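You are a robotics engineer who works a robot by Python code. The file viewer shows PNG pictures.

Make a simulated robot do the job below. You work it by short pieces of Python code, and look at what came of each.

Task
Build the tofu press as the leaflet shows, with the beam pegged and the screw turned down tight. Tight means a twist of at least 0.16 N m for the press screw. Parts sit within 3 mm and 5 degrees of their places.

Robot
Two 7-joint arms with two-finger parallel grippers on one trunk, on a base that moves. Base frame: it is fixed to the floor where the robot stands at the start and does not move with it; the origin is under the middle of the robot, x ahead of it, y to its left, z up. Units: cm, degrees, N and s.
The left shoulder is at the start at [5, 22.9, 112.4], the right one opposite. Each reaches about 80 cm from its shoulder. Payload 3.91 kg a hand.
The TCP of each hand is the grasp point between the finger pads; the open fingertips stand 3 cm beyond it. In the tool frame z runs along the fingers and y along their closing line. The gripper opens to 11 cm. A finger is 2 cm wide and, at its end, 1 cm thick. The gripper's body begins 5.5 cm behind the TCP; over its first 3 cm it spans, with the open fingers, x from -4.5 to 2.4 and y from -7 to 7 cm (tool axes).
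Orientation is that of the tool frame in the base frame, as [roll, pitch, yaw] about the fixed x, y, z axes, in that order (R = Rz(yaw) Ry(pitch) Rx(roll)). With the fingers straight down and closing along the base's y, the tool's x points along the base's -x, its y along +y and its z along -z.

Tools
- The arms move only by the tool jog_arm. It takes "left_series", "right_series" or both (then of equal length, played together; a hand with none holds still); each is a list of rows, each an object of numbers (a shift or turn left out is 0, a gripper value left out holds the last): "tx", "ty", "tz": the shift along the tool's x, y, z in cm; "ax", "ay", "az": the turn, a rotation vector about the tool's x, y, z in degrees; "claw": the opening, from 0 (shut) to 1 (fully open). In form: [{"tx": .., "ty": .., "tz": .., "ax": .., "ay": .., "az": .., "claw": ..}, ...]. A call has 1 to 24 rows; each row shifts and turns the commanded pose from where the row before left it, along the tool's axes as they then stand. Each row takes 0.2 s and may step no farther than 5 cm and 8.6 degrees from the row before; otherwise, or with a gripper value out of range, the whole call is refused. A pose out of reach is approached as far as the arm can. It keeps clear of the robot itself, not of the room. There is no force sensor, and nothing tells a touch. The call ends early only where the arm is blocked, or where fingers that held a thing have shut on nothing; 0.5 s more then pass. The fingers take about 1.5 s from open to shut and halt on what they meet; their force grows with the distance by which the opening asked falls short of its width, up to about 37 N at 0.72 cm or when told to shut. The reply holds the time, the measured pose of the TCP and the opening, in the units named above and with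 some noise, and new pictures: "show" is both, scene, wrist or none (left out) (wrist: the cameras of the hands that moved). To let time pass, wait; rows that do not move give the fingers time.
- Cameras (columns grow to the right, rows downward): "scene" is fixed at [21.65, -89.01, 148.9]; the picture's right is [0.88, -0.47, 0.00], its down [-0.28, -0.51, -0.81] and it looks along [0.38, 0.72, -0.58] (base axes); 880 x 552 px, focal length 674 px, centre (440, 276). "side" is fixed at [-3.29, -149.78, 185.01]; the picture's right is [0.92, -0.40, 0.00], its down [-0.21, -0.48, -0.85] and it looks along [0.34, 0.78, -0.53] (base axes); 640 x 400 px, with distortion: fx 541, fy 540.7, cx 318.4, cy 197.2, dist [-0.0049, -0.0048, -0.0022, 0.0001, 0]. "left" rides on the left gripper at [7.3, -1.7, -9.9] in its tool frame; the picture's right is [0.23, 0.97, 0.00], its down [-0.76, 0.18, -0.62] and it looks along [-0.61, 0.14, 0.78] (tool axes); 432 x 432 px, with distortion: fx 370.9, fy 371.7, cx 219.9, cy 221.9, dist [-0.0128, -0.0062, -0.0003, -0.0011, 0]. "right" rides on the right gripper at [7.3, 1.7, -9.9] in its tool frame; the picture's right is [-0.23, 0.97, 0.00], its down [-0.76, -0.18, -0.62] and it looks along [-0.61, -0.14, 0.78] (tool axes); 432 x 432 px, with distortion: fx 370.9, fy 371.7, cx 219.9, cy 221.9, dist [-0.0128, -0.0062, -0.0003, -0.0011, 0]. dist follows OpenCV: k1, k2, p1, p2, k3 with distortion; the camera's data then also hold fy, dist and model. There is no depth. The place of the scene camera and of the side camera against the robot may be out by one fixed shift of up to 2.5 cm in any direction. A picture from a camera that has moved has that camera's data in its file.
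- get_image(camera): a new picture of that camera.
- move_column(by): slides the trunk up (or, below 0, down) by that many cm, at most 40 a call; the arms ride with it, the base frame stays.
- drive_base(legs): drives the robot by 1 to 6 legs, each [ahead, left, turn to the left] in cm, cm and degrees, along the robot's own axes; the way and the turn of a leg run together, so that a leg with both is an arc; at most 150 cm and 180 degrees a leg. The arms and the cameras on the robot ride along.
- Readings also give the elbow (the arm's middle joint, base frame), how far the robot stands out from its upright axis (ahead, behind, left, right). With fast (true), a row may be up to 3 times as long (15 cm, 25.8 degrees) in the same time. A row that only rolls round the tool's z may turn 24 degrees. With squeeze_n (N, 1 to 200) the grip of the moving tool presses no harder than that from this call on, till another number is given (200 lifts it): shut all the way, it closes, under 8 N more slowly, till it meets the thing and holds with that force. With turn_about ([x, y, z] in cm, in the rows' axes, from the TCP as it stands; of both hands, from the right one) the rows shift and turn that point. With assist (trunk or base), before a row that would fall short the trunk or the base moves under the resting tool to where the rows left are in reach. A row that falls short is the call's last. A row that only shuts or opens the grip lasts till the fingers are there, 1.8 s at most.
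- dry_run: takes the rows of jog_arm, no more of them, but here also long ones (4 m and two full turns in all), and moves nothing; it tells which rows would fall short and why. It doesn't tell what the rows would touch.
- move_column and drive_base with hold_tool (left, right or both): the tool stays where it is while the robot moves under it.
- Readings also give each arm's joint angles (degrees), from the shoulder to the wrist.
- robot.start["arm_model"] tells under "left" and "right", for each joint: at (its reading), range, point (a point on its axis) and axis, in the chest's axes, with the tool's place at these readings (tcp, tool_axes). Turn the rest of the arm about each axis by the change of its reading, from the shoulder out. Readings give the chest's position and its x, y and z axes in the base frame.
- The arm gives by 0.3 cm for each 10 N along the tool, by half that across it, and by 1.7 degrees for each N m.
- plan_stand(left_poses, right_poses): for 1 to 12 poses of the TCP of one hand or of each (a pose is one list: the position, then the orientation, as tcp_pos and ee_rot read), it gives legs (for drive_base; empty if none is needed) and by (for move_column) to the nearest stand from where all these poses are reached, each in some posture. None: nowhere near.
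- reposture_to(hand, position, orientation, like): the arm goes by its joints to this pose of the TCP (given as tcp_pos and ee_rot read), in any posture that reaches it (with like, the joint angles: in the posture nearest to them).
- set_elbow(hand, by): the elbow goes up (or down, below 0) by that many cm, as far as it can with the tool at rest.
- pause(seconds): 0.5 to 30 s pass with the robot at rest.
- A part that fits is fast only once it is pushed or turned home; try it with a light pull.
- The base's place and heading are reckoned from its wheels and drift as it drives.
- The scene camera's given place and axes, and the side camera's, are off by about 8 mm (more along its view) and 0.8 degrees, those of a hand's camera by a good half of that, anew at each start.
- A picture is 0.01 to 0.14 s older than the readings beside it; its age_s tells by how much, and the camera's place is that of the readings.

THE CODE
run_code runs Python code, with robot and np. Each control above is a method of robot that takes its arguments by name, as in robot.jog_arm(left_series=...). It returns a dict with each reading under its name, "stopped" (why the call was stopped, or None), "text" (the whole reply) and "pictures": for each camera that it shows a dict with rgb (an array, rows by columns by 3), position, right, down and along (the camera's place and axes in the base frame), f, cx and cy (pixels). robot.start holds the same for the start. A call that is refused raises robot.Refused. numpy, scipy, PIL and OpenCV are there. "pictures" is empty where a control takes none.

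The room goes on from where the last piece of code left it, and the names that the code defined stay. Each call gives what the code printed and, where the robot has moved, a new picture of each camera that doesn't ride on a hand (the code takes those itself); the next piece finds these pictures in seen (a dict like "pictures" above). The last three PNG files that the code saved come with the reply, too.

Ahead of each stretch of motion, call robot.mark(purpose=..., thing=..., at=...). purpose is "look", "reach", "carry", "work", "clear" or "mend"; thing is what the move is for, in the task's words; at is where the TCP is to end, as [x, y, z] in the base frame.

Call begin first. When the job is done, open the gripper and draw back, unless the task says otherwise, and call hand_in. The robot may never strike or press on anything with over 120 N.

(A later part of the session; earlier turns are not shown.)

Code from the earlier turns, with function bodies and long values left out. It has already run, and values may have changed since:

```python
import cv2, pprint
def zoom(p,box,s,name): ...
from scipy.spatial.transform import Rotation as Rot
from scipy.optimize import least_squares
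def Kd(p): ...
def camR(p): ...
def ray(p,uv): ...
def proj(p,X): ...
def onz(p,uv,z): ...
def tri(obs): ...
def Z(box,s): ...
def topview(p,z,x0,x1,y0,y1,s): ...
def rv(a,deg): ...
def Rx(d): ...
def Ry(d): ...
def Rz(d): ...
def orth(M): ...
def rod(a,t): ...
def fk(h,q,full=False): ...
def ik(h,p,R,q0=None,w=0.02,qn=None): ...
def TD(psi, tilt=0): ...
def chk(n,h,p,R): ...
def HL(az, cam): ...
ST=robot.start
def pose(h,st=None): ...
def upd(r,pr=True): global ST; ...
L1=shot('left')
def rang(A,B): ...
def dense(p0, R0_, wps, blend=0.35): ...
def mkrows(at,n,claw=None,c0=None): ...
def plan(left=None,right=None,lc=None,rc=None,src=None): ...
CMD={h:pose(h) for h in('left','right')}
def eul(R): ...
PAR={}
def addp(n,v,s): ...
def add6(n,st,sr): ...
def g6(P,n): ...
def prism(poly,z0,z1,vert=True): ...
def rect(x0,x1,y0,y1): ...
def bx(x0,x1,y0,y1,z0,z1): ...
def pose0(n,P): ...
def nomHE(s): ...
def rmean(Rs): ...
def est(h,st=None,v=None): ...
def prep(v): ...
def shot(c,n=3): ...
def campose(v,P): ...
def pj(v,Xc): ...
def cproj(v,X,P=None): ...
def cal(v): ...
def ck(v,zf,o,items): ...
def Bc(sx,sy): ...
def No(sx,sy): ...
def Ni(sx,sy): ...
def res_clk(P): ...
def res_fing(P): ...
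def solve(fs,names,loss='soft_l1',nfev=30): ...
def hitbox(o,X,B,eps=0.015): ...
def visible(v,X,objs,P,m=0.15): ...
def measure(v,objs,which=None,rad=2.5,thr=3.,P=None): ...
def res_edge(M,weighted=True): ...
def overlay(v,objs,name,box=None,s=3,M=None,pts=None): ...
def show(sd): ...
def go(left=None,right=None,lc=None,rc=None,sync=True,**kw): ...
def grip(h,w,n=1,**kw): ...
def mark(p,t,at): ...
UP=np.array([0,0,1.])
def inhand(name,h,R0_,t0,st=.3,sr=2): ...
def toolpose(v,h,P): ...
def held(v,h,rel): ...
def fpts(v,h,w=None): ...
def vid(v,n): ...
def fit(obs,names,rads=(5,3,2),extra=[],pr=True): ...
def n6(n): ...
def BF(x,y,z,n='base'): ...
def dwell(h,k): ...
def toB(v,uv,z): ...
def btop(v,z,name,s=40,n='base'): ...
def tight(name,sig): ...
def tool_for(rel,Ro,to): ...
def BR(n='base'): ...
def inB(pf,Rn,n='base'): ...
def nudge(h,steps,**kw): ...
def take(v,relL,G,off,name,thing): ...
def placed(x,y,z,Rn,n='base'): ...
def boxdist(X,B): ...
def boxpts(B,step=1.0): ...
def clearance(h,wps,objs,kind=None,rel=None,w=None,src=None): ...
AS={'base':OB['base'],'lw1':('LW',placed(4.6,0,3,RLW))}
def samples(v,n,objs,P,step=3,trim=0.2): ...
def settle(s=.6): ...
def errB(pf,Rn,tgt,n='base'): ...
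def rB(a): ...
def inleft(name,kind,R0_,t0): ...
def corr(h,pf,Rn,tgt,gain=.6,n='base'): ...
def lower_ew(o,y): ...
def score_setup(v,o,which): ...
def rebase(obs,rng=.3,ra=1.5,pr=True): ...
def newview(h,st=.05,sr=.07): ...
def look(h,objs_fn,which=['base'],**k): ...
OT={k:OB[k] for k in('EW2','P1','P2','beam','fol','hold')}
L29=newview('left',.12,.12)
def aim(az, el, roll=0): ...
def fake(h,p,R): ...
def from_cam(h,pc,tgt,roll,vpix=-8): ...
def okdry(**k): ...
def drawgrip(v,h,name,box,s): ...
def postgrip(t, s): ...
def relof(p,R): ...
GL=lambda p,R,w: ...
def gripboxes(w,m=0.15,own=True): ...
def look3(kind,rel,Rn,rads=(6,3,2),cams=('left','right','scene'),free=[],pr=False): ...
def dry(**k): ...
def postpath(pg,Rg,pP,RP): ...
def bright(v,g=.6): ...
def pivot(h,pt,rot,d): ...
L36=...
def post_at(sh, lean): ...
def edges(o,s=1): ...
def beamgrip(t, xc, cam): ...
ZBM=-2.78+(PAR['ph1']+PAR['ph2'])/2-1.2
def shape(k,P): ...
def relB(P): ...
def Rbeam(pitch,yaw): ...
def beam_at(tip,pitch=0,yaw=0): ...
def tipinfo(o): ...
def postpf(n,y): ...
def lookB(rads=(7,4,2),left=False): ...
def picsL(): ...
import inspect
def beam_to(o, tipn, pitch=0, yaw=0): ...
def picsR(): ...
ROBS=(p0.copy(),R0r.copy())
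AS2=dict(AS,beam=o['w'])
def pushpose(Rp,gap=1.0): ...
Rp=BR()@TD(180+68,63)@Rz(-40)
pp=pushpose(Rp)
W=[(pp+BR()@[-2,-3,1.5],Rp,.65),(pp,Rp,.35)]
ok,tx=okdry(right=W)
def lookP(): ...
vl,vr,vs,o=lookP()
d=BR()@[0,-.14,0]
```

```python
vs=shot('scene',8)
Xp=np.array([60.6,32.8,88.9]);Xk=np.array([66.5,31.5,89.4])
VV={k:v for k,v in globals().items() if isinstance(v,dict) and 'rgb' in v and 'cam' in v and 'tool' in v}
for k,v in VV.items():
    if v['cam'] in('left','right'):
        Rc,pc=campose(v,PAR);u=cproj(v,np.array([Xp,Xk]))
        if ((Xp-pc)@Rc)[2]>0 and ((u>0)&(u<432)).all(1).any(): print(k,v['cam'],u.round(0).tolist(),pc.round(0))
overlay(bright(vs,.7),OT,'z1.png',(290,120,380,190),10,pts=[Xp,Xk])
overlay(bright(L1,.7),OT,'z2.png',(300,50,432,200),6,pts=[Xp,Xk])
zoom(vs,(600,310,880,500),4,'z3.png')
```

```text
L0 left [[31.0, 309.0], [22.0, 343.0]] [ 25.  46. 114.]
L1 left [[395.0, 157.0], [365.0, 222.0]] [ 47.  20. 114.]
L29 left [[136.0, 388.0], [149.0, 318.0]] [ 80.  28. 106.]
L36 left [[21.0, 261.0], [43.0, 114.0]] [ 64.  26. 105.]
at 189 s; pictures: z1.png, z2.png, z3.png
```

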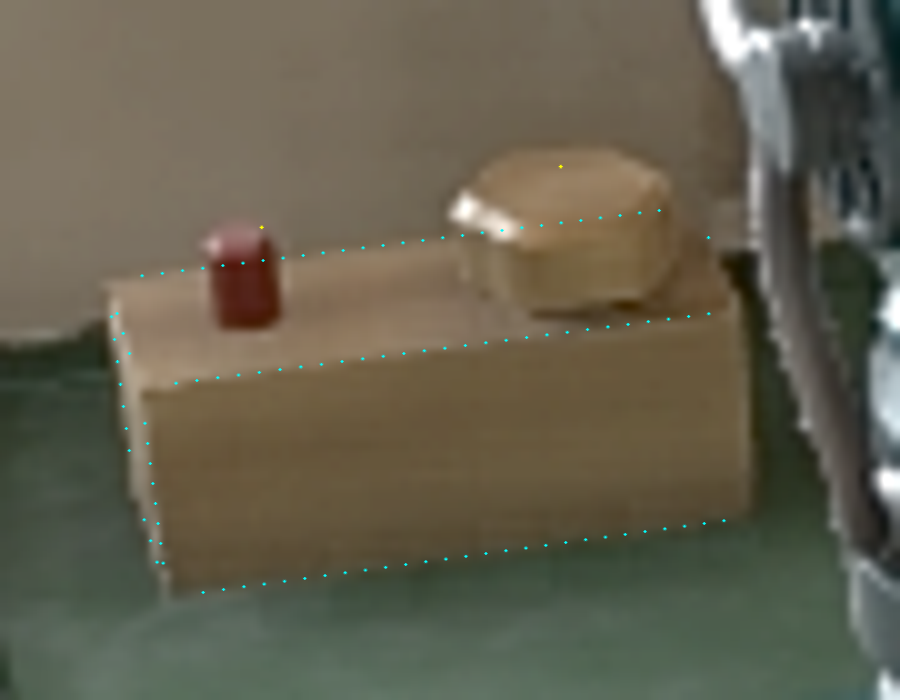

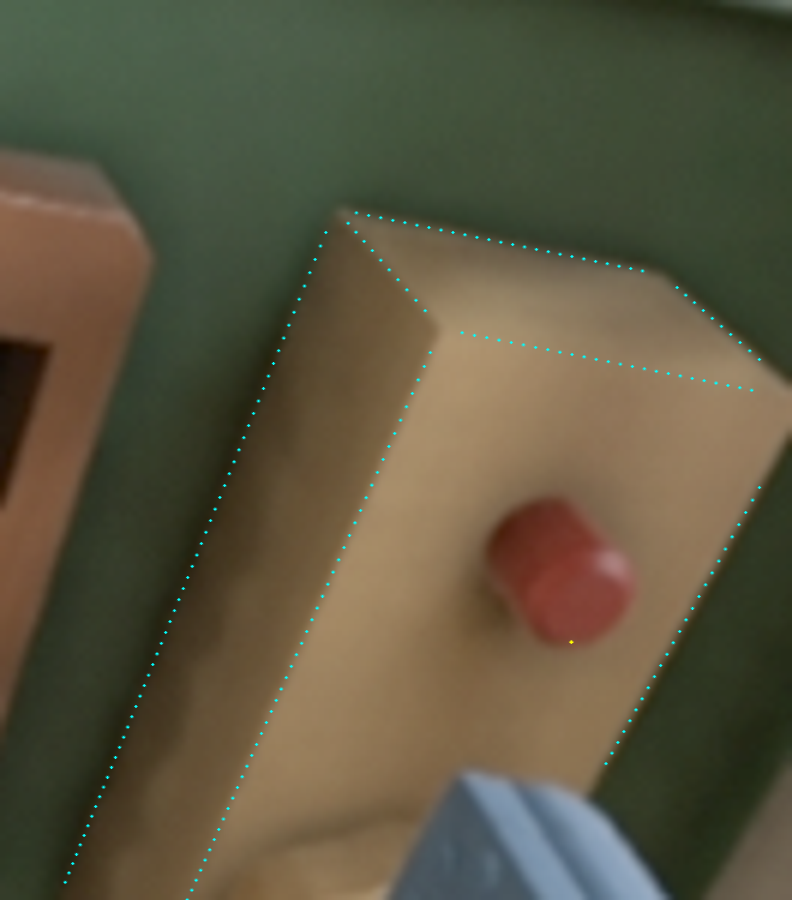

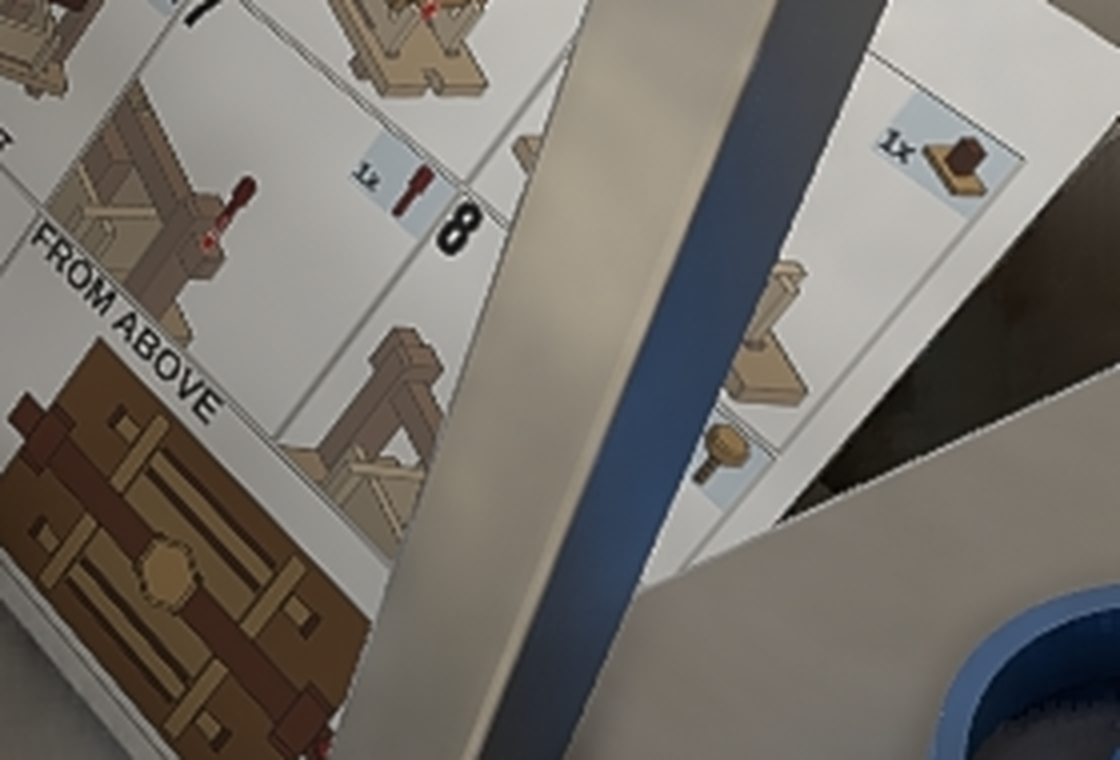

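```python
Xp,e=tri([(cal(vs),np.array([290+24.0,120+24.3])),(cal(L1),np.array([300+581/6,50+595/6]))]);print(Xp,e)
Xb,e=tri([(cal(vs),np.array([290+24.8,120+31.4])),(cal(L1),np.array([300+540/6,50+547/6]))]);print(Xb,e)
Rh,th=OT['hold'][1](PAR);print(th,Rh.T@(Xp-th),Rh.T@(Xb-th))
overlay(bright(L29,.7),OT,'z1.png',(70,250,250,432),5,pts=[Xp,Xb,Xk])
overlay(bright(L36,.7),OT,'z2.png',(0,30,180,320),3.5,pts=[Xp,Xb,Xk])
```

```text
[60.122 32.903 88.613] [array([-0.1,  0.1]), array([-0.1,  0.4])]
[60.164 32.949 87.068] [array([ 0., -0.]), array([ 0. , -0.1])]
[63.596 32.177 82.389] [-3.548 -0.039  6.224] [-3.518  0.015  4.68 ]
at 189 s; pictures: z1.png, z2.png
```

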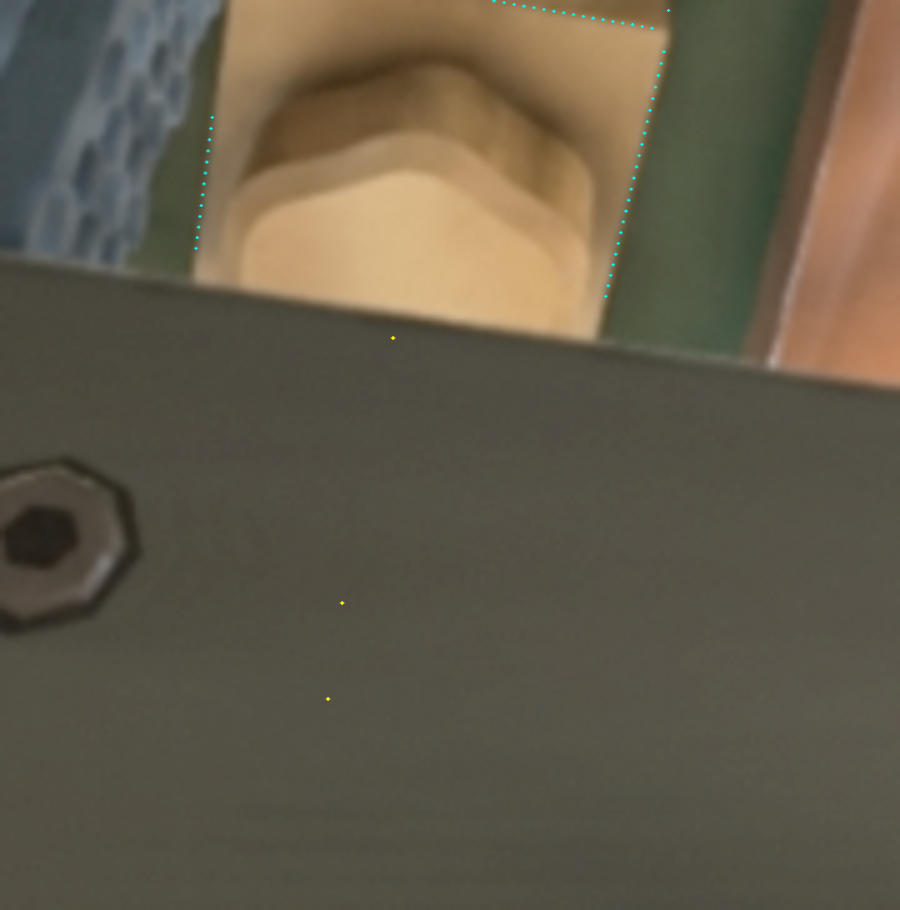

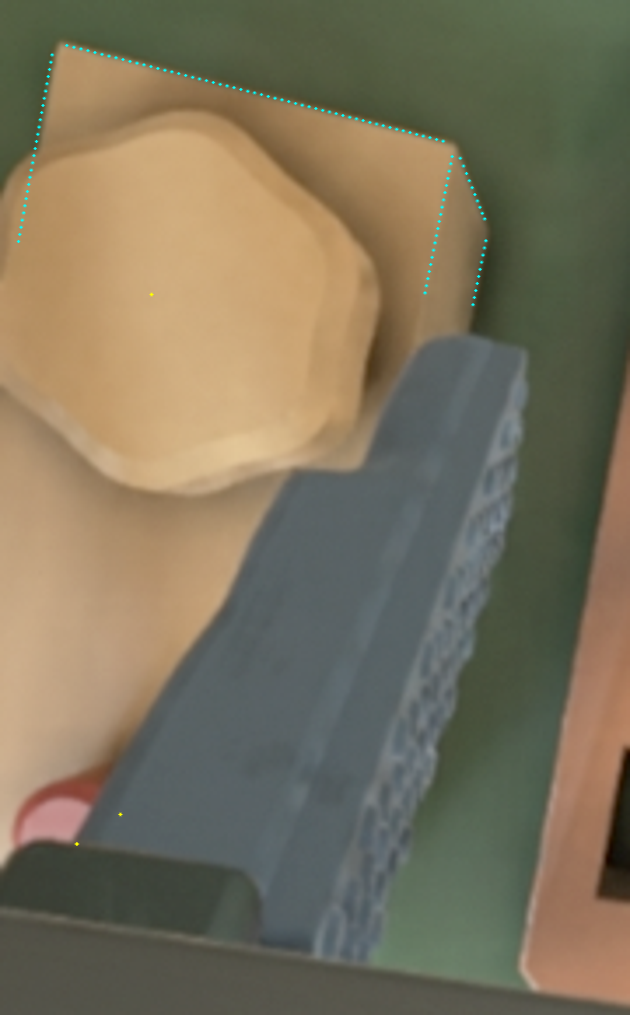

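```python
ZT=ZBM+2.4
def pegtool(Xhead,psi,tilt,gx=-.4,gz=2.1,hp=.85):
    R=TD(psi,tilt);return np.array(Xhead)+hp*UP-R@[gx,0,gz],R
q0=np.array(ST['left_joint angles']);pl,Rl=est('left')
for psi in(79.4,90,100):
  for tilt in(0,8,12,16,20,24):
    w=[pegtool(BF(0,-14,ZT+dz),psi,tilt) for dz in(6,0)]
    q,e,el=ik('left',*w[0],q0,qn=q0)
    ok,tx=okdry(left=[(pl+8*UP,Rl)]+w)
    print(psi,tilt,q.round(0),round(e,2),ok,tx[:150])
```

```text
79.4 0 [108. -22. -90.  51. -73.  90. -12.] 5.01 False left hand would fall short: row 8, 9 (row 8: joint 2 at its end (1 is at the shoulder); short by 3.9 cm and 0.0 degrees; no clear posture reaches the 
79.4 8 [107. -22. -90.  50. -72.  85. -13.] 2.62 False left hand would fall short: row 8, 9 (row 8: joint 2 at its end (1 is at the shoulder); short by 1.3 cm and 0.0 degrees; no clear posture reaches the 
79.4 12 [107. -22. -90.  49. -71.  82. -13.] 1.43 False left hand would fall short: row 9 (row 9: joint 2 at its end (1 is at the shoulder); short by 2.4 cm and 0.0 degrees; no clear posture reaches the las
79.4 16 [107. -22. -90.  49. -70.  80. -14.] 0.25 True every row is in reach
79.4 20 [108. -19. -93.  53. -66.  74. -14.] 0.0 True every row is in reach
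79.4 24 [107. -16. -92.  58. -67.  69. -12.] 0.0 True every row is in reach
90 0 [108. -22. -90.  51. -73.  90.  -1.] 5.02 False left hand would fall short: row 8, 9 (row 8: joint 2 at its end (1 is at the shoulder); short by 4.0 cm and 1.0 degrees; no clear posture reaches the 
90 8 [107. -22. -90.  51. -73.  84.  -1.] 2.55 False left hand would fall short: row 8, 9 (row 8: joint 2 at its end (1 is at the shoulder); short by 1.2 cm and 1.0 degrees; no clear posture reaches the 
90 12 [107. -22. -90.  51. -73.  82.  -2.] 1.31 False left hand would fall short: row 9 (row 9: joint 2 at its end (1 is at the shoulder); short by 1.9 cm and 0.0 degrees; no clear posture reaches the las
90 16 [107. -22. -90.  51. -73.  79.  -2.] 0.08 True every row is in reach
90 20 [109. -19. -93.  56. -70.  72.  -0.] 0.0 True every row is in reach
90 24 [108. -15. -92.  62. -72.  68.   2.] 0.0 True every row is in reach
100 0 [108. -22. -90.  51. -74.  90.   9.] 5.02 False left hand would fall short: row 8, 9 (row 8: joint 2 at its end (1 is at the shoulder); short by 4.0 cm and 3.0 degrees; no clear posture reaches the 
100 8 [108. -22. -90.  52. -74.  84.   9.] 2.55 False left hand would fall short: row 8, 9 (row 8: joint 2 at its end (1 is at the shoulder); short by 1.1 cm and 1.0 degrees; no clear posture reaches the 
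100 12 [108. -22. -90.  52. -75.  82.  10.] 1.31 False left hand would fall short: row 9 (row 9: joint 2 at its end (1 is at the shoulder); short by 1.8 cm and 1.0 degrees; no clear posture reaches the las
100 16 [108. -22. -90.  52. -76.  79.  10.] 0.08 True every row is in reach
100 20 [109. -19. -93.  58. -74.  72.  12.] 0.0 True every row is in reach
100 24 [109. -16. -93.  64. -77.  68.  16.] 0.0 True every row is in reach
at 189 s; pictures: scene, side
```

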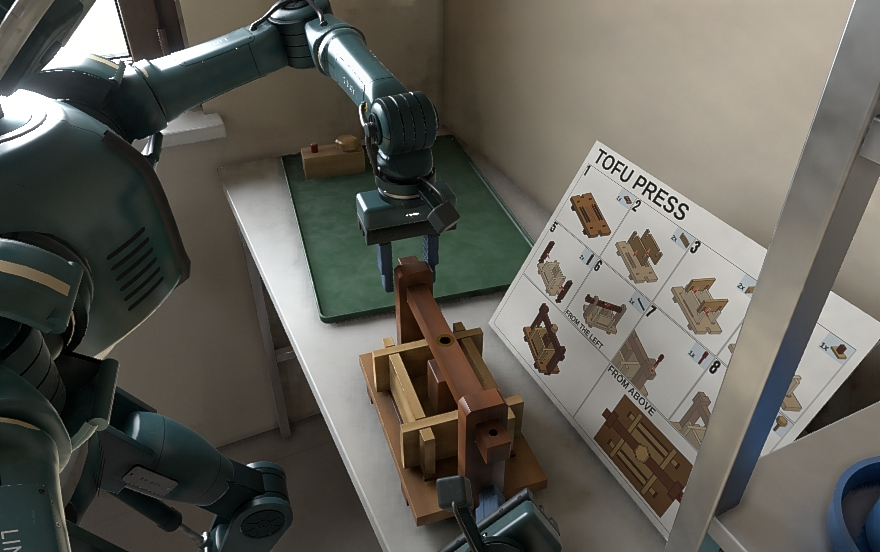

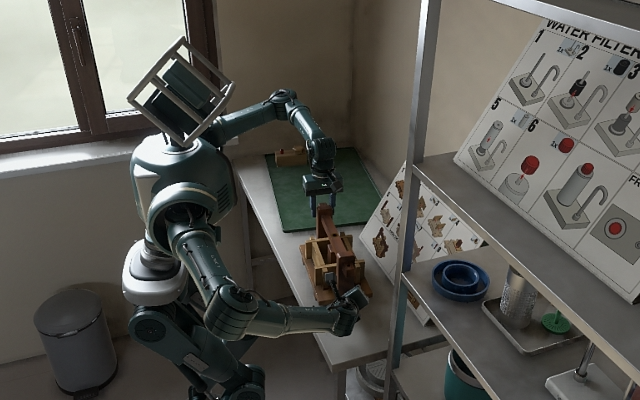

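```python
XP=th+Rh@[-3.52,0,4.62]
PG=dict(gx=-.35,gz=2.35,hp=1.1)
for psi in(150,168,185,200):
    p,R=pegtool(XP,psi,22,**PG);q,e,el=ik('left',p+4*UP,R,q0,qn=q0);print(psi,q.round(0),e.round(2),el.round(0),(p-24*R[:,2]).round(0))
def simview(h,v,p,R):
    u=dict(v);u['tool']=dict(v['tool']);u['tool'][h]=(p,R);u['id']=None;return u
KP=np.array([BF(0,-14,11.45),BF(0,-14,15),BF(0,-14,8.3),BF(0,0,7.1),BF(0,0,11.45),BF(0,0,18)])
for dp,rl in[((0,-3,0),0),((0,-3,0),12),((1,-3,-2),15),((2,-3,-2),20)]:
    po=ROBS[0]+BR()@dp;Ro=ROBS[1]@Rz(rl)
    q,e,el=ik('right',po,Ro,np.array(ST['right_joint angles']),qn=np.array(ST['right_joint angles']))
    u=simview('right',vr,po,Ro)
    print(dp,rl,q.round(0),cproj(u,KP).round(0).tolist(),((campose(u,PAR)[1]-BF(0,0,0))@BR()).round(1),okdry(right=[(CMD['right'][0]+BR()@[-2,-4,1.5],Rp),(po,Ro)]))
```

```text
150 [ 98. 105. -96.  89. -80.  73. -33.] 0.0 [ 24.  34. 111.] [ 52.  38. 113.]
168 [ 98. 107. -96.  95. -89.  70.  -9.] 0.0 [ 23.  34. 111.] [ 51.  35. 113.]
185 [ 97. 107. -96. 100. -97.  70.  13.] 0.0 [ 23.  34. 111.] [ 51.  32. 113.]
200 [  97.  106.  -96.  102. -103.   73.   33.] 0.0 [ 23.  34. 111.] [ 51.  30. 113.]
(0, -3, 0) 0 [ 145.  121. -142.  111.  -43.   83. -171.] [[298.0, 242.0], [348.0, 245.0], [257.0, 239.0], [273.0, 122.0], [318.0, 120.0], [394.0, 116.0]] [-23.2 -29.4  16.1] (True, 'every row is in reach')
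(0, -3, 0) 12 [ 122.  110. -132.  111.  -31.   74. -171.] [[329.0, 227.0], [382.0, 221.0], [287.0, 231.0], [289.0, 110.0], [334.0, 98.0], [414.0, 77.0]] [-22.6 -29.   17.5] (True, 'every row is in reach')
(1, -3, -2) 15 [ 128.  108. -140.  109.  -32.   72. -171.] [[363.0, 210.0], [422.0, 201.0], [316.0, 217.0], [309.0, 92.0], [358.0, 76.0], [444.0, 48.0]] [-21.4 -28.9  15.9] (True, 'every row is in reach')
(2, -3, -2) 20 [ 118.  103. -135.  107.  -26.   69. -171.] [[370.0, 191.0], [432.0, 176.0], [322.0, 202.0], [309.0, 75.0], [358.0, 54.0], [448.0, 15.0]] [-20.  -28.8  16.4] (True, 'every row is in reach')
at 189 s; pictures: scene, side
```

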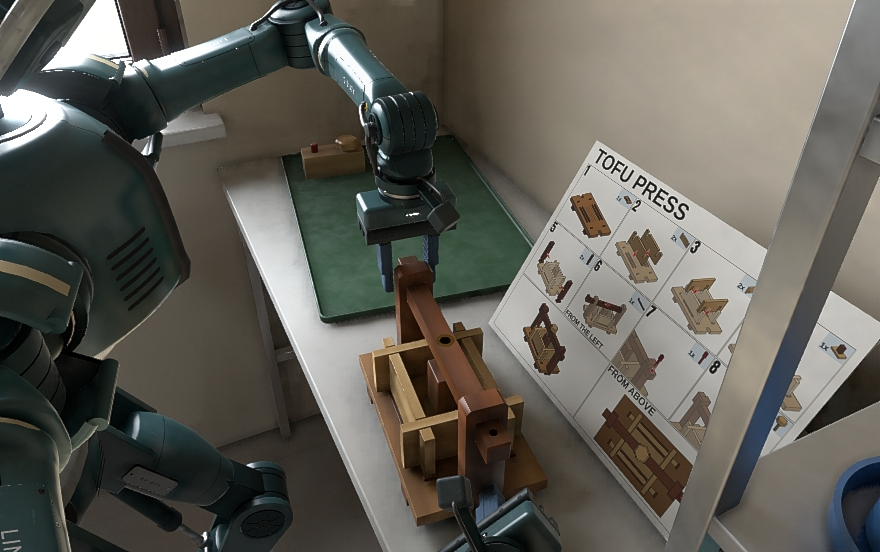

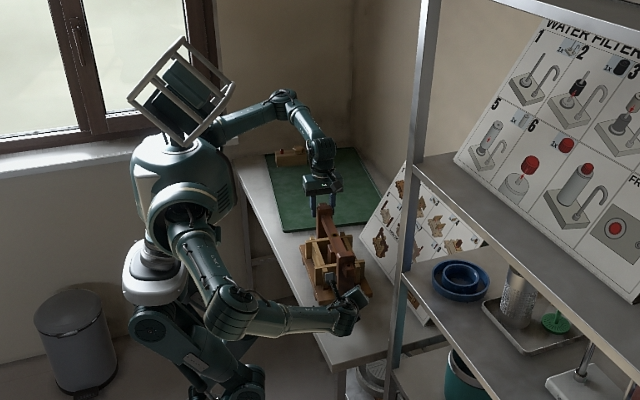

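```python
pg,Rg=pegtool(XP,175,22,**PG)
pl,Rl=est('left')
WL=[(pl+BR()@[0,5,2],Rl,.6),(pg+[-1,-6,8],Rg,1),(pg+3.5*UP,Rg,.6)]
po=ROBS[0]+BR()@[0,-3,1.5];Ro=ROBS[1]@Rz(10)
WR=[(est('right')[0]+BR()@[-2,-4.5,1.5],Rp,.7),(po,Ro,.8)]
add6('bm_',.3,.5)
def bmpf(P):
    R,t=pose0('base',P);a,b=g6(P,'bm_');return R@a@Rbeam(0,0),t+R@(np.array([0,0,ZBM])+b)
AS['bm']=('beam',bmpf)
clearance('left',WL,dict(AS,**OT));clearance('right',WR,AS,w=0);clearance('right',WR,AS,w=6)
ok,tx=okdry(left=WL,right=WR);print(tx)
if ok:
    mark('reach','peg',WL[-1][0])
    r=go(left=WL,right=WR,lc=(3.4,.3),rc=(11,.45))
    L50=newview('left',.15,.2);vr=newview('right',.2,.3);vs=newview('scene')
    overlay(bright(L50,.8),OT,'z1.png',(0,0,432,432),2,pts=[XP,XP+1.62*UP])
    for k in 'xya': addp('base_'+k,PAR['base_'+k],.5)
    M=fit([(vr,AS,list(AS)),(vs,AS,list(AS))],n6(vr['id'])+['base_x','base_y','base_a']+n6('p1')+n6('p2')+n6('bm'),rads=(9,5,2),pr=False)
    for n in(vr['id'],'p1','p2','bm'): print(n,[round(PAR[k],2) for k in n6(n)])
    overlay(bright(vr,.8),AS,'z2.png',(0,0,432,432),2)
```

```text
clear left hand {'p2': (0.0, 0.0), 'bm': (0.92, 0.0), 'hold': (3.76, 1.0)} lowest 90.76
clear right hand {'base': (0.97, 0.0), 'p1': (0.0, 0.0), 'bm': (3.94, 0.0)} lowest 84.75
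clear right hand {'base': (0.0, 0.0), 'p1': (0.24, 0.0), 'bm': (2.41, 0.38)} lowest 83.03
every row is in reach
rows 17 t 193.0 stopped None chest [10.86, -17.72, 112.41]
  left [59.87  32.934 93.78 ] err [ 0.265 -0.049 -0.139] [-0.19  0.45 -0.08] w 3.32 q [110.8, 107.3, -106.0, 96.1, -95.1, 73.0, -0.7] el [23.19, 33.8, 109.34]
  right [ 31.682 -57.682  98.186] err [-0.12   0.245  0.071] [-0.06  0.19 -0.22] w 11.0 q [115.7, 109.1, -124.6, 113.1, -29.1, 72.8, -172.2] el [-4.75, -68.2, 107.65]
v202 [-0.07, -0.06, 0.04, -0.08, -0.01, -0.09]
p1 [-0.03, -0.02, 0.05, -2.37, 0.13, -0.08]
p2 [-0.04, 0.06, 0.01, 0.39, 0.05, 0.57]
bm [-0.01, -0.11, 0.04, -0.3, 0.03, 0.03]
at 193 s; pictures: scene, side, z1.png, z2.png
```

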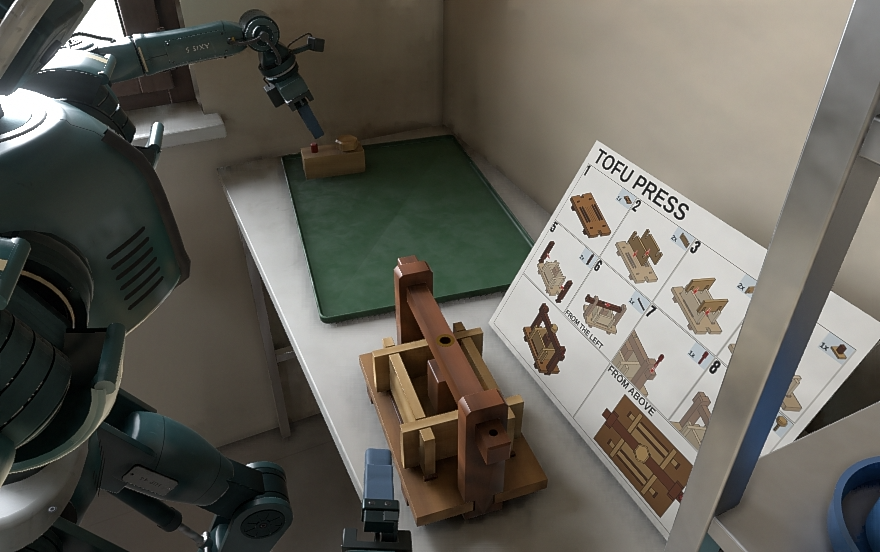

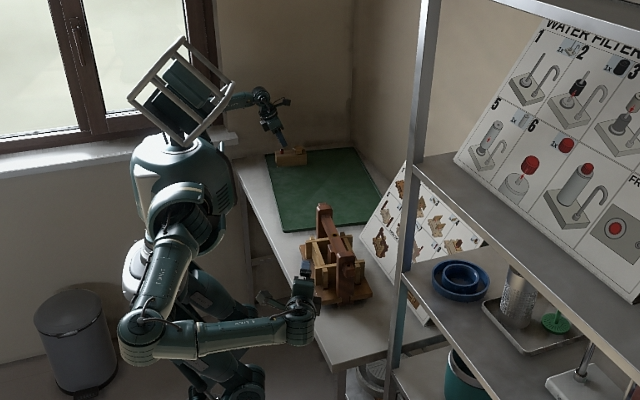

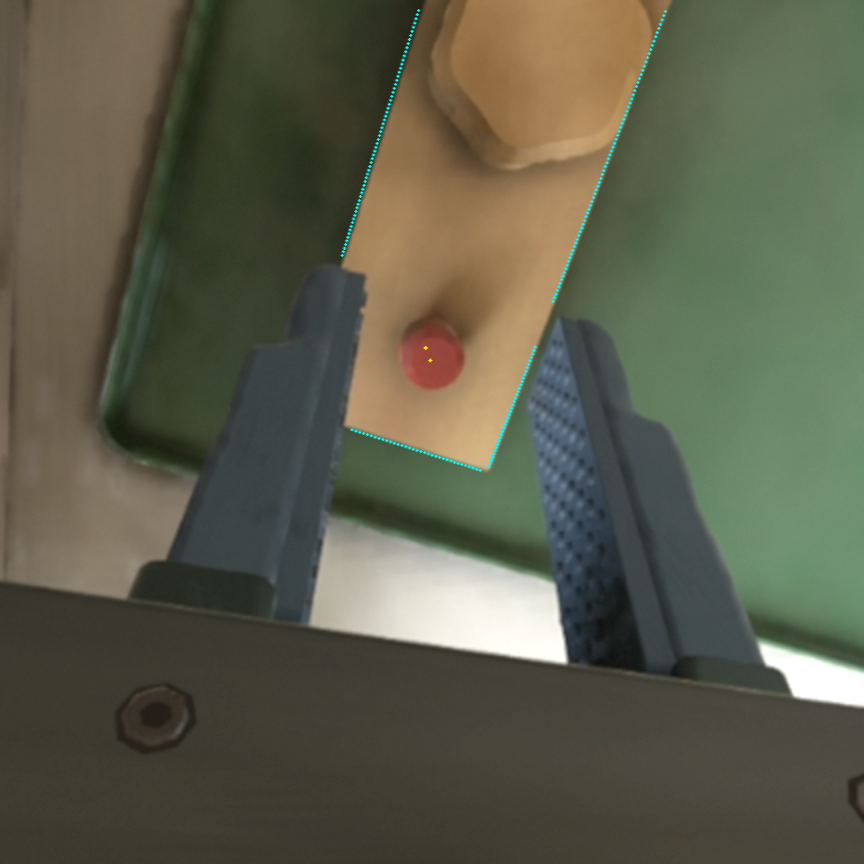

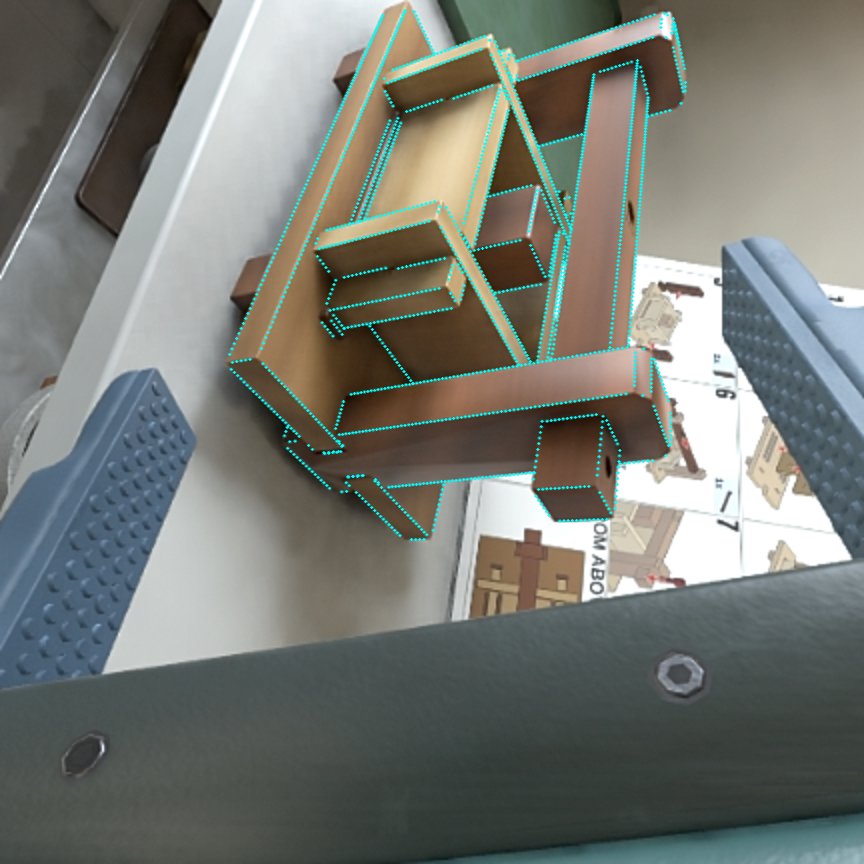

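```python
def ringfit(v,pts_fn,x0,rad=4,thr=4,sel=None,sig=None,its=(1,.6,.4),sign=None):
    # fits a closed 3D curve pts_fn(x)->(N,3) to the picture's edges
    x=np.array(x0,float)
    for f in its:
        X=pts_fn(x);uv=cproj(v,X);d=np.roll(uv,-1,0)-np.roll(uv,1,0);d/=np.linalg.norm(d,axis=1)[:,None];nr=np.c_[-d[:,1],d[:,0]]
        o=np.arange(-rad*f-1,rad*f+1.01,.25);q=(uv[:,None]+o[None,:,None]*nr[:,None]-.5).astype(np.float32)
        pr=cv2.remap(v['imf'],q[...,0],q[...,1],cv2.INTER_CUBIC);g=np.linalg.norm(pr[:,4:]-pr[:,:-4],axis=2);j=g.argmax(1);gm=g.max(1)
        ok=(gm>thr)&(j>0)&(j<g.shape[1]-1)
        if sel is not None: ok&=sel(X,uv)
        m=uv+o[2:-2][j][:,None]*nr
        r=least_squares(lambda x:np.r_[((cproj(v,pts_fn(x))-m)*nr).sum(1)[ok],(x-x0)/(np.array(sig) if sig is not None else 10)],x,loss='soft_l1',f_scale=.4);x=r.x
    return x,ok.sum(),r.fun.std()
AN=np.linspace(0,2*np.pi,48,endpoint=False);CIR=np.c_[np.cos(AN),np.sin(AN),0*AN]
M=fit([(L50,OT,['hold'])],n6(L50['id']),pr=False);print([round(PAR[k],2) for k in n6(L50['id'])])
fn=lambda x:XP+[x[0],x[1],1.5]+x[2]*CIR
x,n,s=ringfit(L50,fn,[0.05,0,.7]);print(x,n,s)
overlay(L50,{},'z1.png',(180,140,260,220),10,pts=fn(x))
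XP2=XP+[x[0],x[1],0]
pt,Rt=toolpose(L50,'left',PAR);pg,Rg=pegtool(XP2,175,22,**PG);print(pt,pg,np.degrees(Rot.from_matrix(Rg@Rt.T).as_rotvec()))
```

```text
[-0.0, 0.07, 0.13, -0.0, -0.07, -0.05]
[0.083 0.029 0.757] 43 0.8112176626845673
[59.892 32.991 93.927] [59.687 33.012 90.419] [ 0.186 -0.401  0.119]
at 193 s; pictures: z1.png
```

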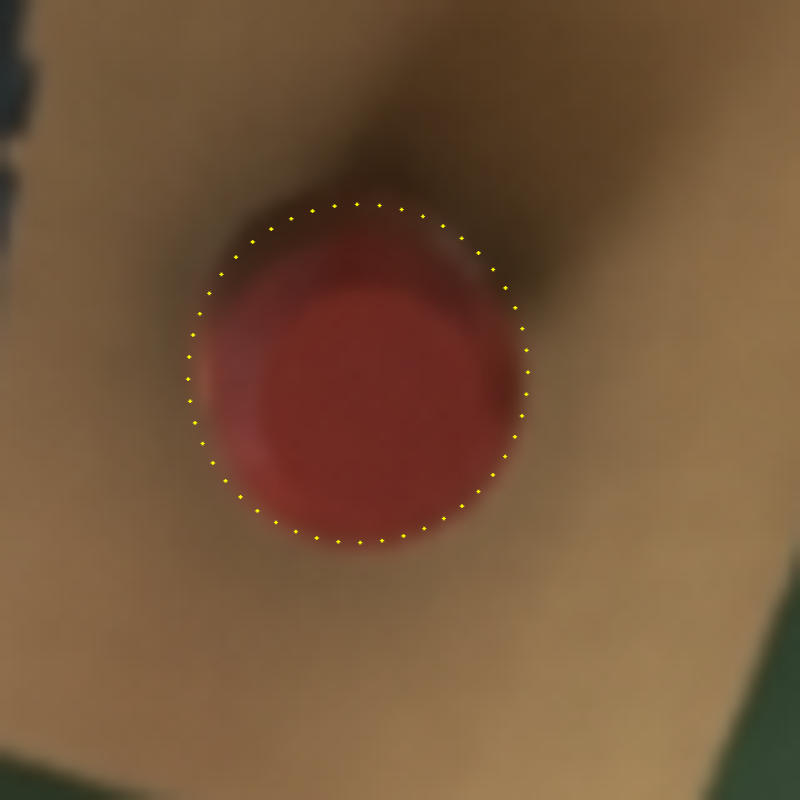

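```python
XP2=onz(cal(L50),np.array([217.2,179.8]),XP[2]+1.62)-1.62*UP;print(XP2-XP)
pg,Rg=pegtool(XP2,175,22,**PG);pe,Re=est('left');tg=pe+pg-pt;Rgg=Rg@Rt.T@Re
mark('reach','peg',tg)
r=go(left=[(tg,Rgg,.25)])
L51=newview('left',.15,.2);M=fit([(L51,OT,['hold'])],n6(L51['id']),pr=False);pt,Rt=toolpose(L51,'left',PAR)
gp=Rt.T@(XP2+1.1*UP-pt);print('grip pt',gp,'up',Rt.T@UP)
overlay(bright(L51,.8),OT,'z1.png',(0,0,432,432),2,pts=[XP2,XP2+1.62*UP])
if abs(gp[0]+.35)<.22 and abs(gp[1])<.2 and abs(gp[2]-2.35)<.3:
    r=grip('left',0)
    L52=newview('left',.15,.2)
    overlay(bright(L52,.8),OT,'z2.png',(0,0,432,432),2,pts=[XP2,XP2+1.62*UP])
```

```text
[ 0.011 -0.031  0.   ]
rows 4 t 194.2 stopped None chest [10.86, -17.73, 112.41]
  left [59.529 32.972 90.363] err [-0.064  0.077  0.091] [ 0.07 -0.32 -0.14] w 3.32 q [108.2, 108.2, -110.3, 96.7, -95.8, 65.5, -0.5] el [22.49, 34.01, 109.26]
grip pt [-0.3   -0.002  2.33 ] up [ 0.377 -0.001 -0.926]
grip left t 195.0 None w 1.23 moved [0. 0. 0.] [0. 0. 0.]
at 195 s; pictures: scene, side, z1.png, z2.png
```

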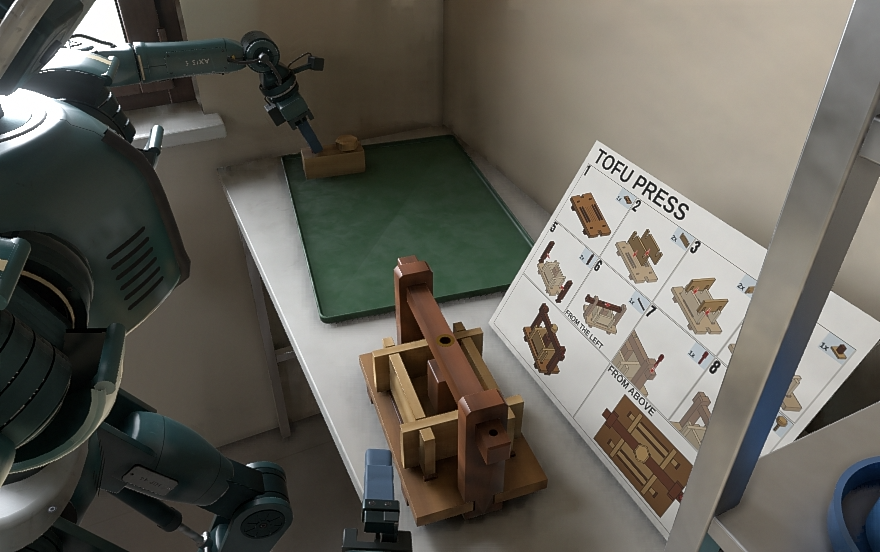

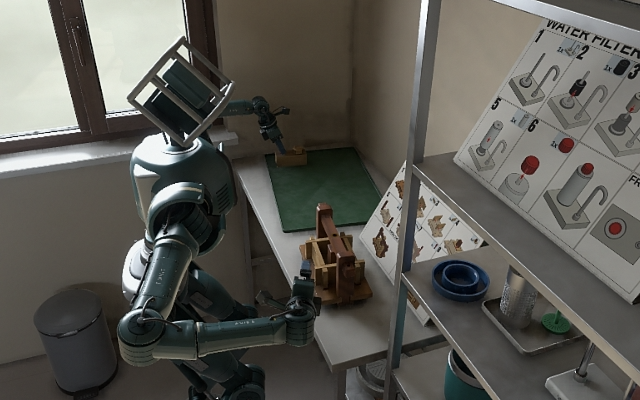

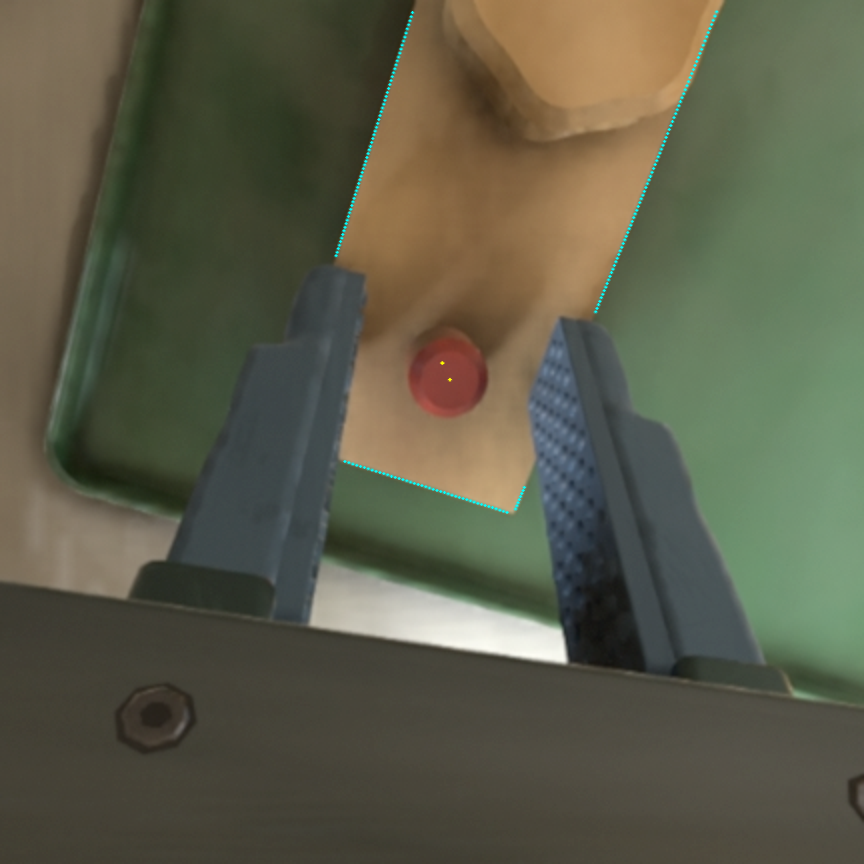

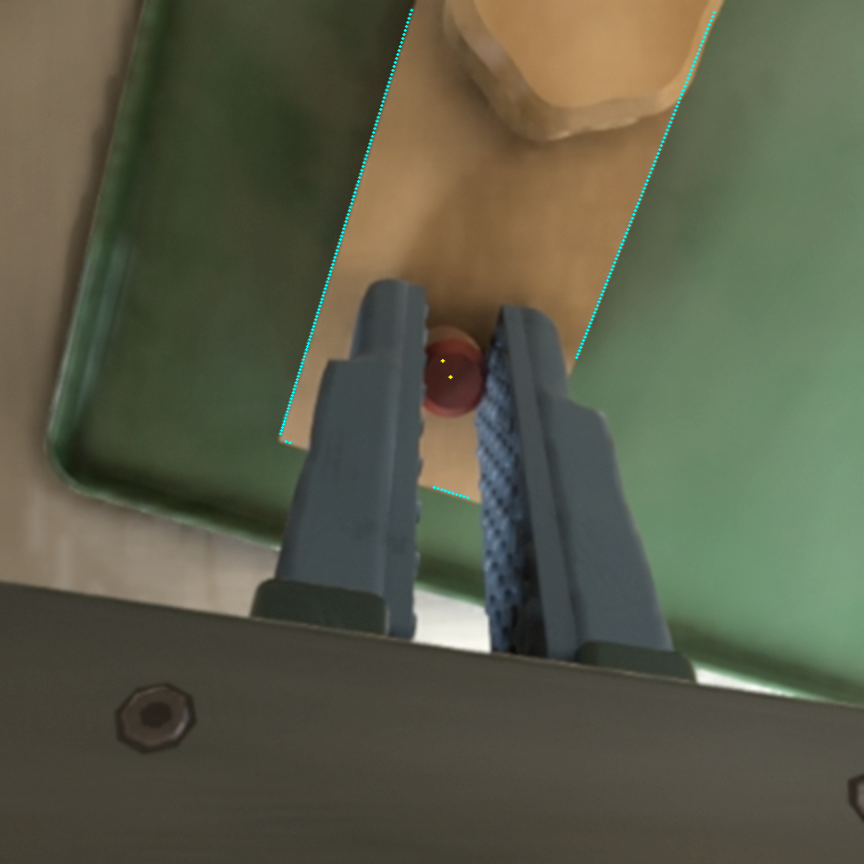

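```python
mark('carry','peg',CMD['left'][0]+5.5*UP)
r=nudge('left',[(1*UP,.12),(4.5*UP,.35)])
L53=newview('left',.15,.2);vs=newview('scene')
pe,Re=est('left');relP=(Rt.T@(XP2-pt),Rt.T@UP)
ax=lambda p,R,h:p+R@(relP[0]+h*relP[1])
overlay(bright(L53,.8),OT,'z1.png',(0,0,432,432),2,pts=[ax(pe,Re,h) for h in(1.62,0,-3)])
overlay(bright(vs,.7),OT,'z2.png',(285,100,375,190),10,pts=[ax(pe,Re,h) for h in(1.62,0,-1,-2,-3,-4)])
```

```text
rows 5 t 196.4 stopped None chest [10.93, -17.84, 112.56]
  left [59.472 32.671 95.848] err [-0.121 -0.224  0.077] [ 0.05 -0.3  -0.17] w 1.23 q [111.7, 108.2, -103.1, 97.9, -95.6, 76.2, -0.1] el [22.51, 34.23, 109.24]
at 196 s; pictures: scene, side, z1.png, z2.png
```

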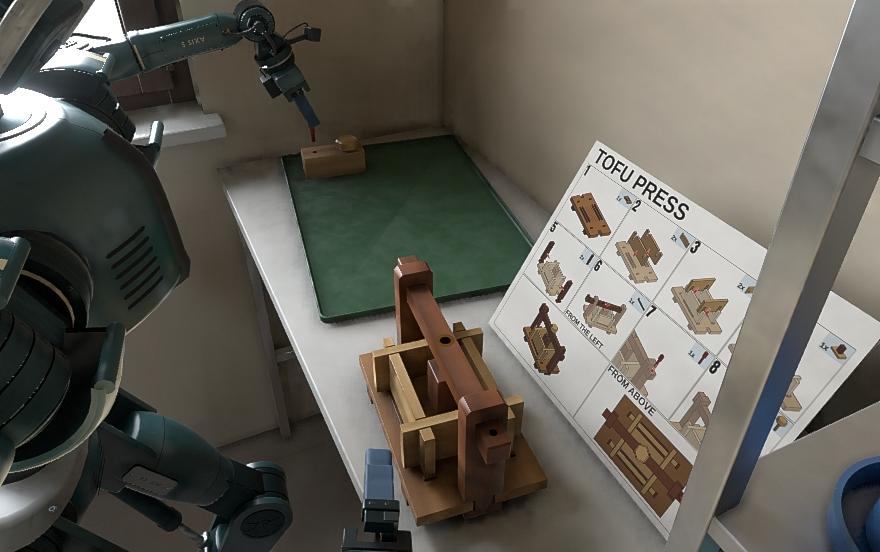

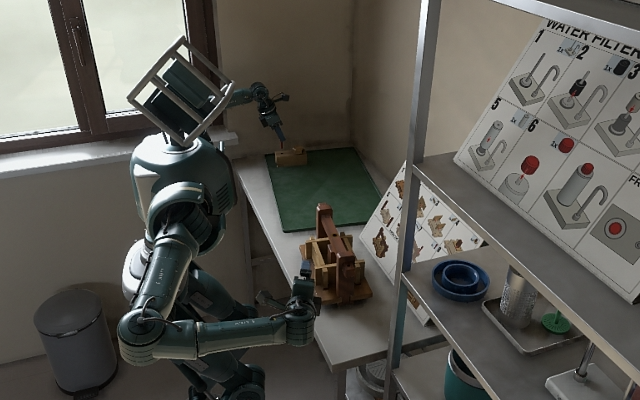

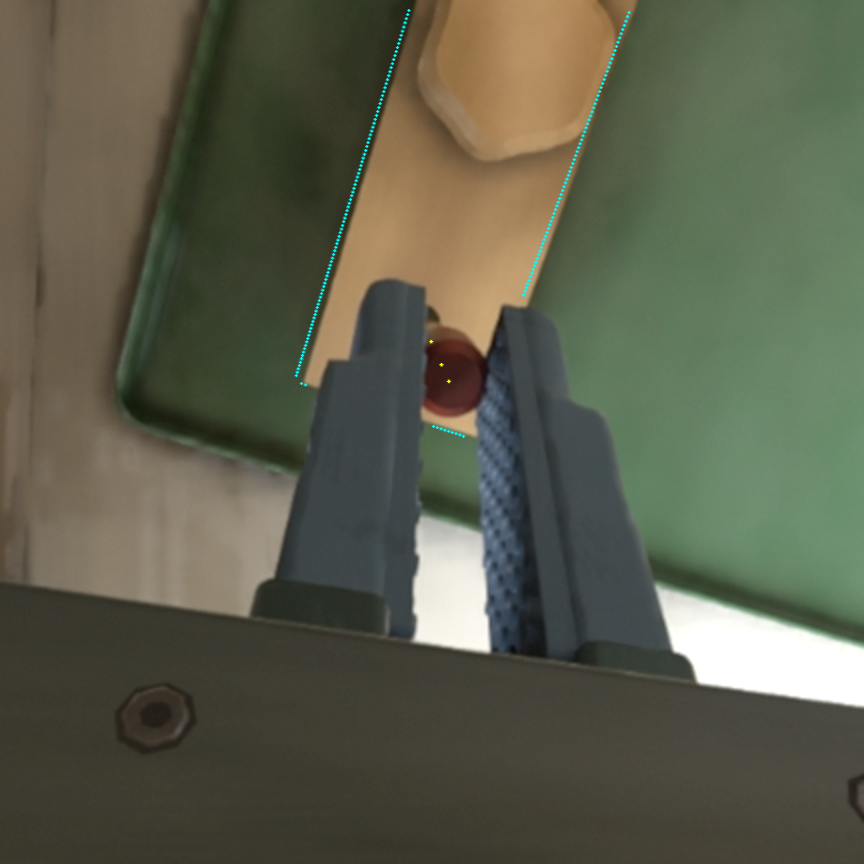

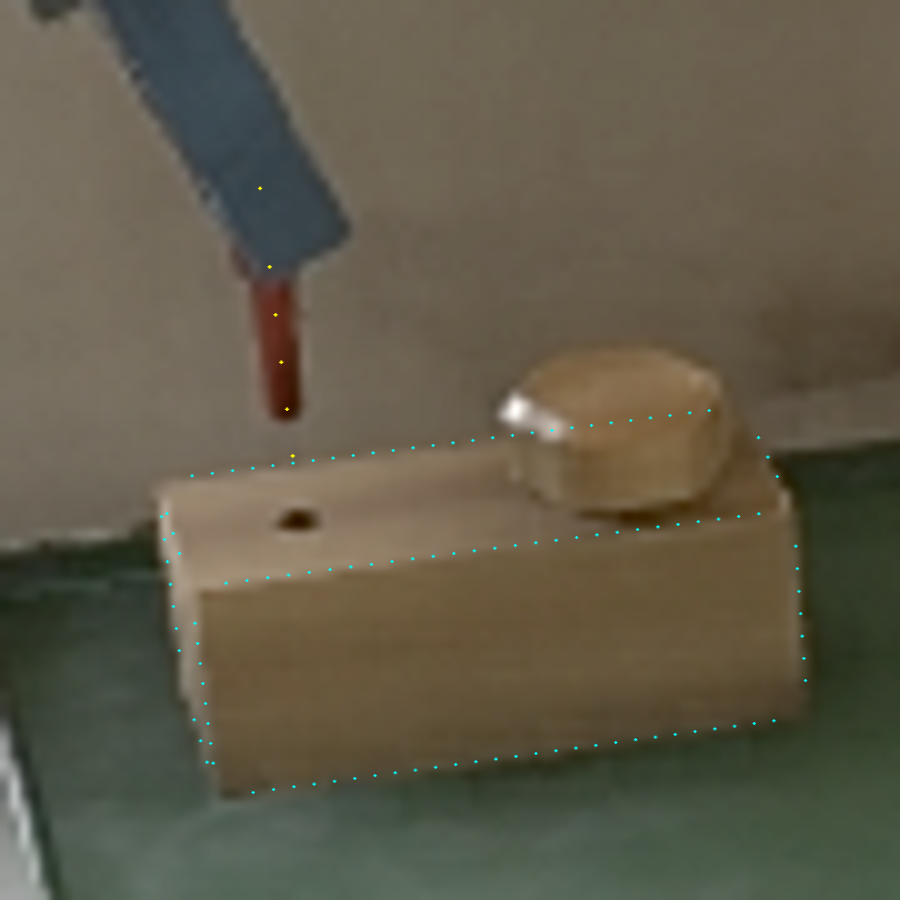

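```python
def peg_at(Xhead,psi,dR=None):
    R=Rz(psi-175)@Rt
    if dR is not None: R=dR@R
    return np.array(Xhead)-R@relP[0],R
RtP=Rt.copy()
W=[(*peg_at([59,22,99],160),.9),(*peg_at(BF(0,18,20),110),1),(*peg_at(BF(0,-14,18.6),81),.85),(*peg_at(BF(0,-14,ZT+4.0),81),.3)]
for w in W: print(ik('left',w[0],w[1],q0,qn=q0))
clearance('left',W,dict(AS,**OT))
at,T=dense(*est('left'),W);tp=np.array([(ax(*at(u),-3)-BF(0,0,0))@BR() for u in np.linspace(0,1,60)]);print(tp[(tp[:,1]<15)].round(1)[::2].tolist())
ok,tx=okdry(left=W);print(tx)
if ok:
    mark('carry','peg',W[-1][0])
    r=go(left=W)
    def lookA(left=True,rads=(7,4,2),free=('p1','p2','bm')):
        vl=newview('left',.2,.3);vr=newview('right',.15,.3);vs=newview('scene')
        for k in 'xya': addp('base_'+k,PAR['base_'+k],.5)
        M=fit([(vr,AS,list(AS)),(vs,AS,list(AS))]+([(vl,AS,list(AS))] if left else []),n6(vl['id'])+n6(vr['id'])+['base_x','base_y','base_a']+sum([n6(n) for n in free],[]),rads=rads,pr=False)
        print('base',[round(PAR['base_'+k],2) for k in 'xya'],*[(n,[round(PAR[k],2) for k in n6(n)]) for n in(vl['id'],vr['id'])+tuple(free)],'rms %.2f'%res_edge(M,False)(PAR).std())
        return vl,vr,vs
    vl,vr,vs=lookA()
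    pe,Re=toolpose(vl,'left',PAR);Rb_,tb_=bmpf(PAR);H=tb_+Rb_@[13.9,0,2.39]
    pts=[ax(pe,Re,h) for h in(1.62,0,-1,-2,-3)]+list(H+.4*CIR[::4])
    print((ax(pe,Re,-3)-H)@BR())
    overlay(bright(vl,.8),AS,'z1.png',(0,0,432,432),2,pts=pts)
    overlay(bright(vr,.8),{},'z2.png',(270,190,380,270),9,pts=pts)
    overlay(bright(vs,.7),{},'z3.png',(450,370,540,470),9,pts=pts)
```

```text
(array([113.324, 103.678, -94.379, 111.461, -89.655,  86.929,   3.169]), np.float64(0.0007330896829817485), array([ 24.865,  33.961, 110.142]))
(array([118.143,  42.685, -95.509, 116.276, -72.696,  72.25 ,  19.289]), np.float64(0.00019448200466132674), array([ 47.392,  16.522, 123.634]))
(array([109.773, -17.079, -92.643,  55.95 , -65.447,  71.854, -11.217]), np.float64(0.0004357725177783293), array([ 45.294, -14.554, 122.158]))
(array([105.54 , -16.38 , -92.784,  58.672, -70.007,  69.813,  -9.568]), np.float64(0.0004074222181905679), array([ 46.132, -14.411, 120.142]))
clear left hand {'p1': (2.52, 1.0)} lowest 92.69
[[-0.0, 14.9, 16.8], [0.0, 11.9, 16.7], [0.0, 8.8, 16.6], [0.0, 5.8, 16.5], [0.0, 2.8, 16.3], [0.0, -0.3, 16.2], [0.0, -3.3, 16.1], [0.0, -6.3, 15.9], [0.0, -9.3, 15.8], [0.0, -11.6, 15.5], [0.0, -13.2, 15.0], [0.0, -13.9, 14.0], [-0.0, -14.0, 13.0]]
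every row is in reach
rows 24 t 201.7 stopped None chest [10.85, -17.66, 112.43]
  left [ 47.272 -51.313 103.867] err [ 0.25   0.139 -0.115] [ 0.17 -0.12  0.05] w 1.23 q [102.7, -16.2, -89.0, 58.5, -75.0, 72.5, -9.0] el [46.48, -14.52, 118.58]
base [49.52, -38.28, -10.61] ('v206', [-0.01, -0.04, -0.02, 0.09, -0.22, -0.18]) ('v207', [-0.06, -0.08, 0.03, -0.08, 0.04, -0.08]) ('p1', [-0.04, -0.02, 0.06, -2.42, 0.17, -0.09]) ('p2', [-0.04, 0.07, 0.01, 0.41, 0.12, 0.45]) ('bm', [-0.01, -0.14, 0.03, -0.42, 0.11, -0.09]) rms 0.49
[0.284 0.183 0.759]
at 202 s; pictures: scene, side, z1.png, z2.png, z3.png
```

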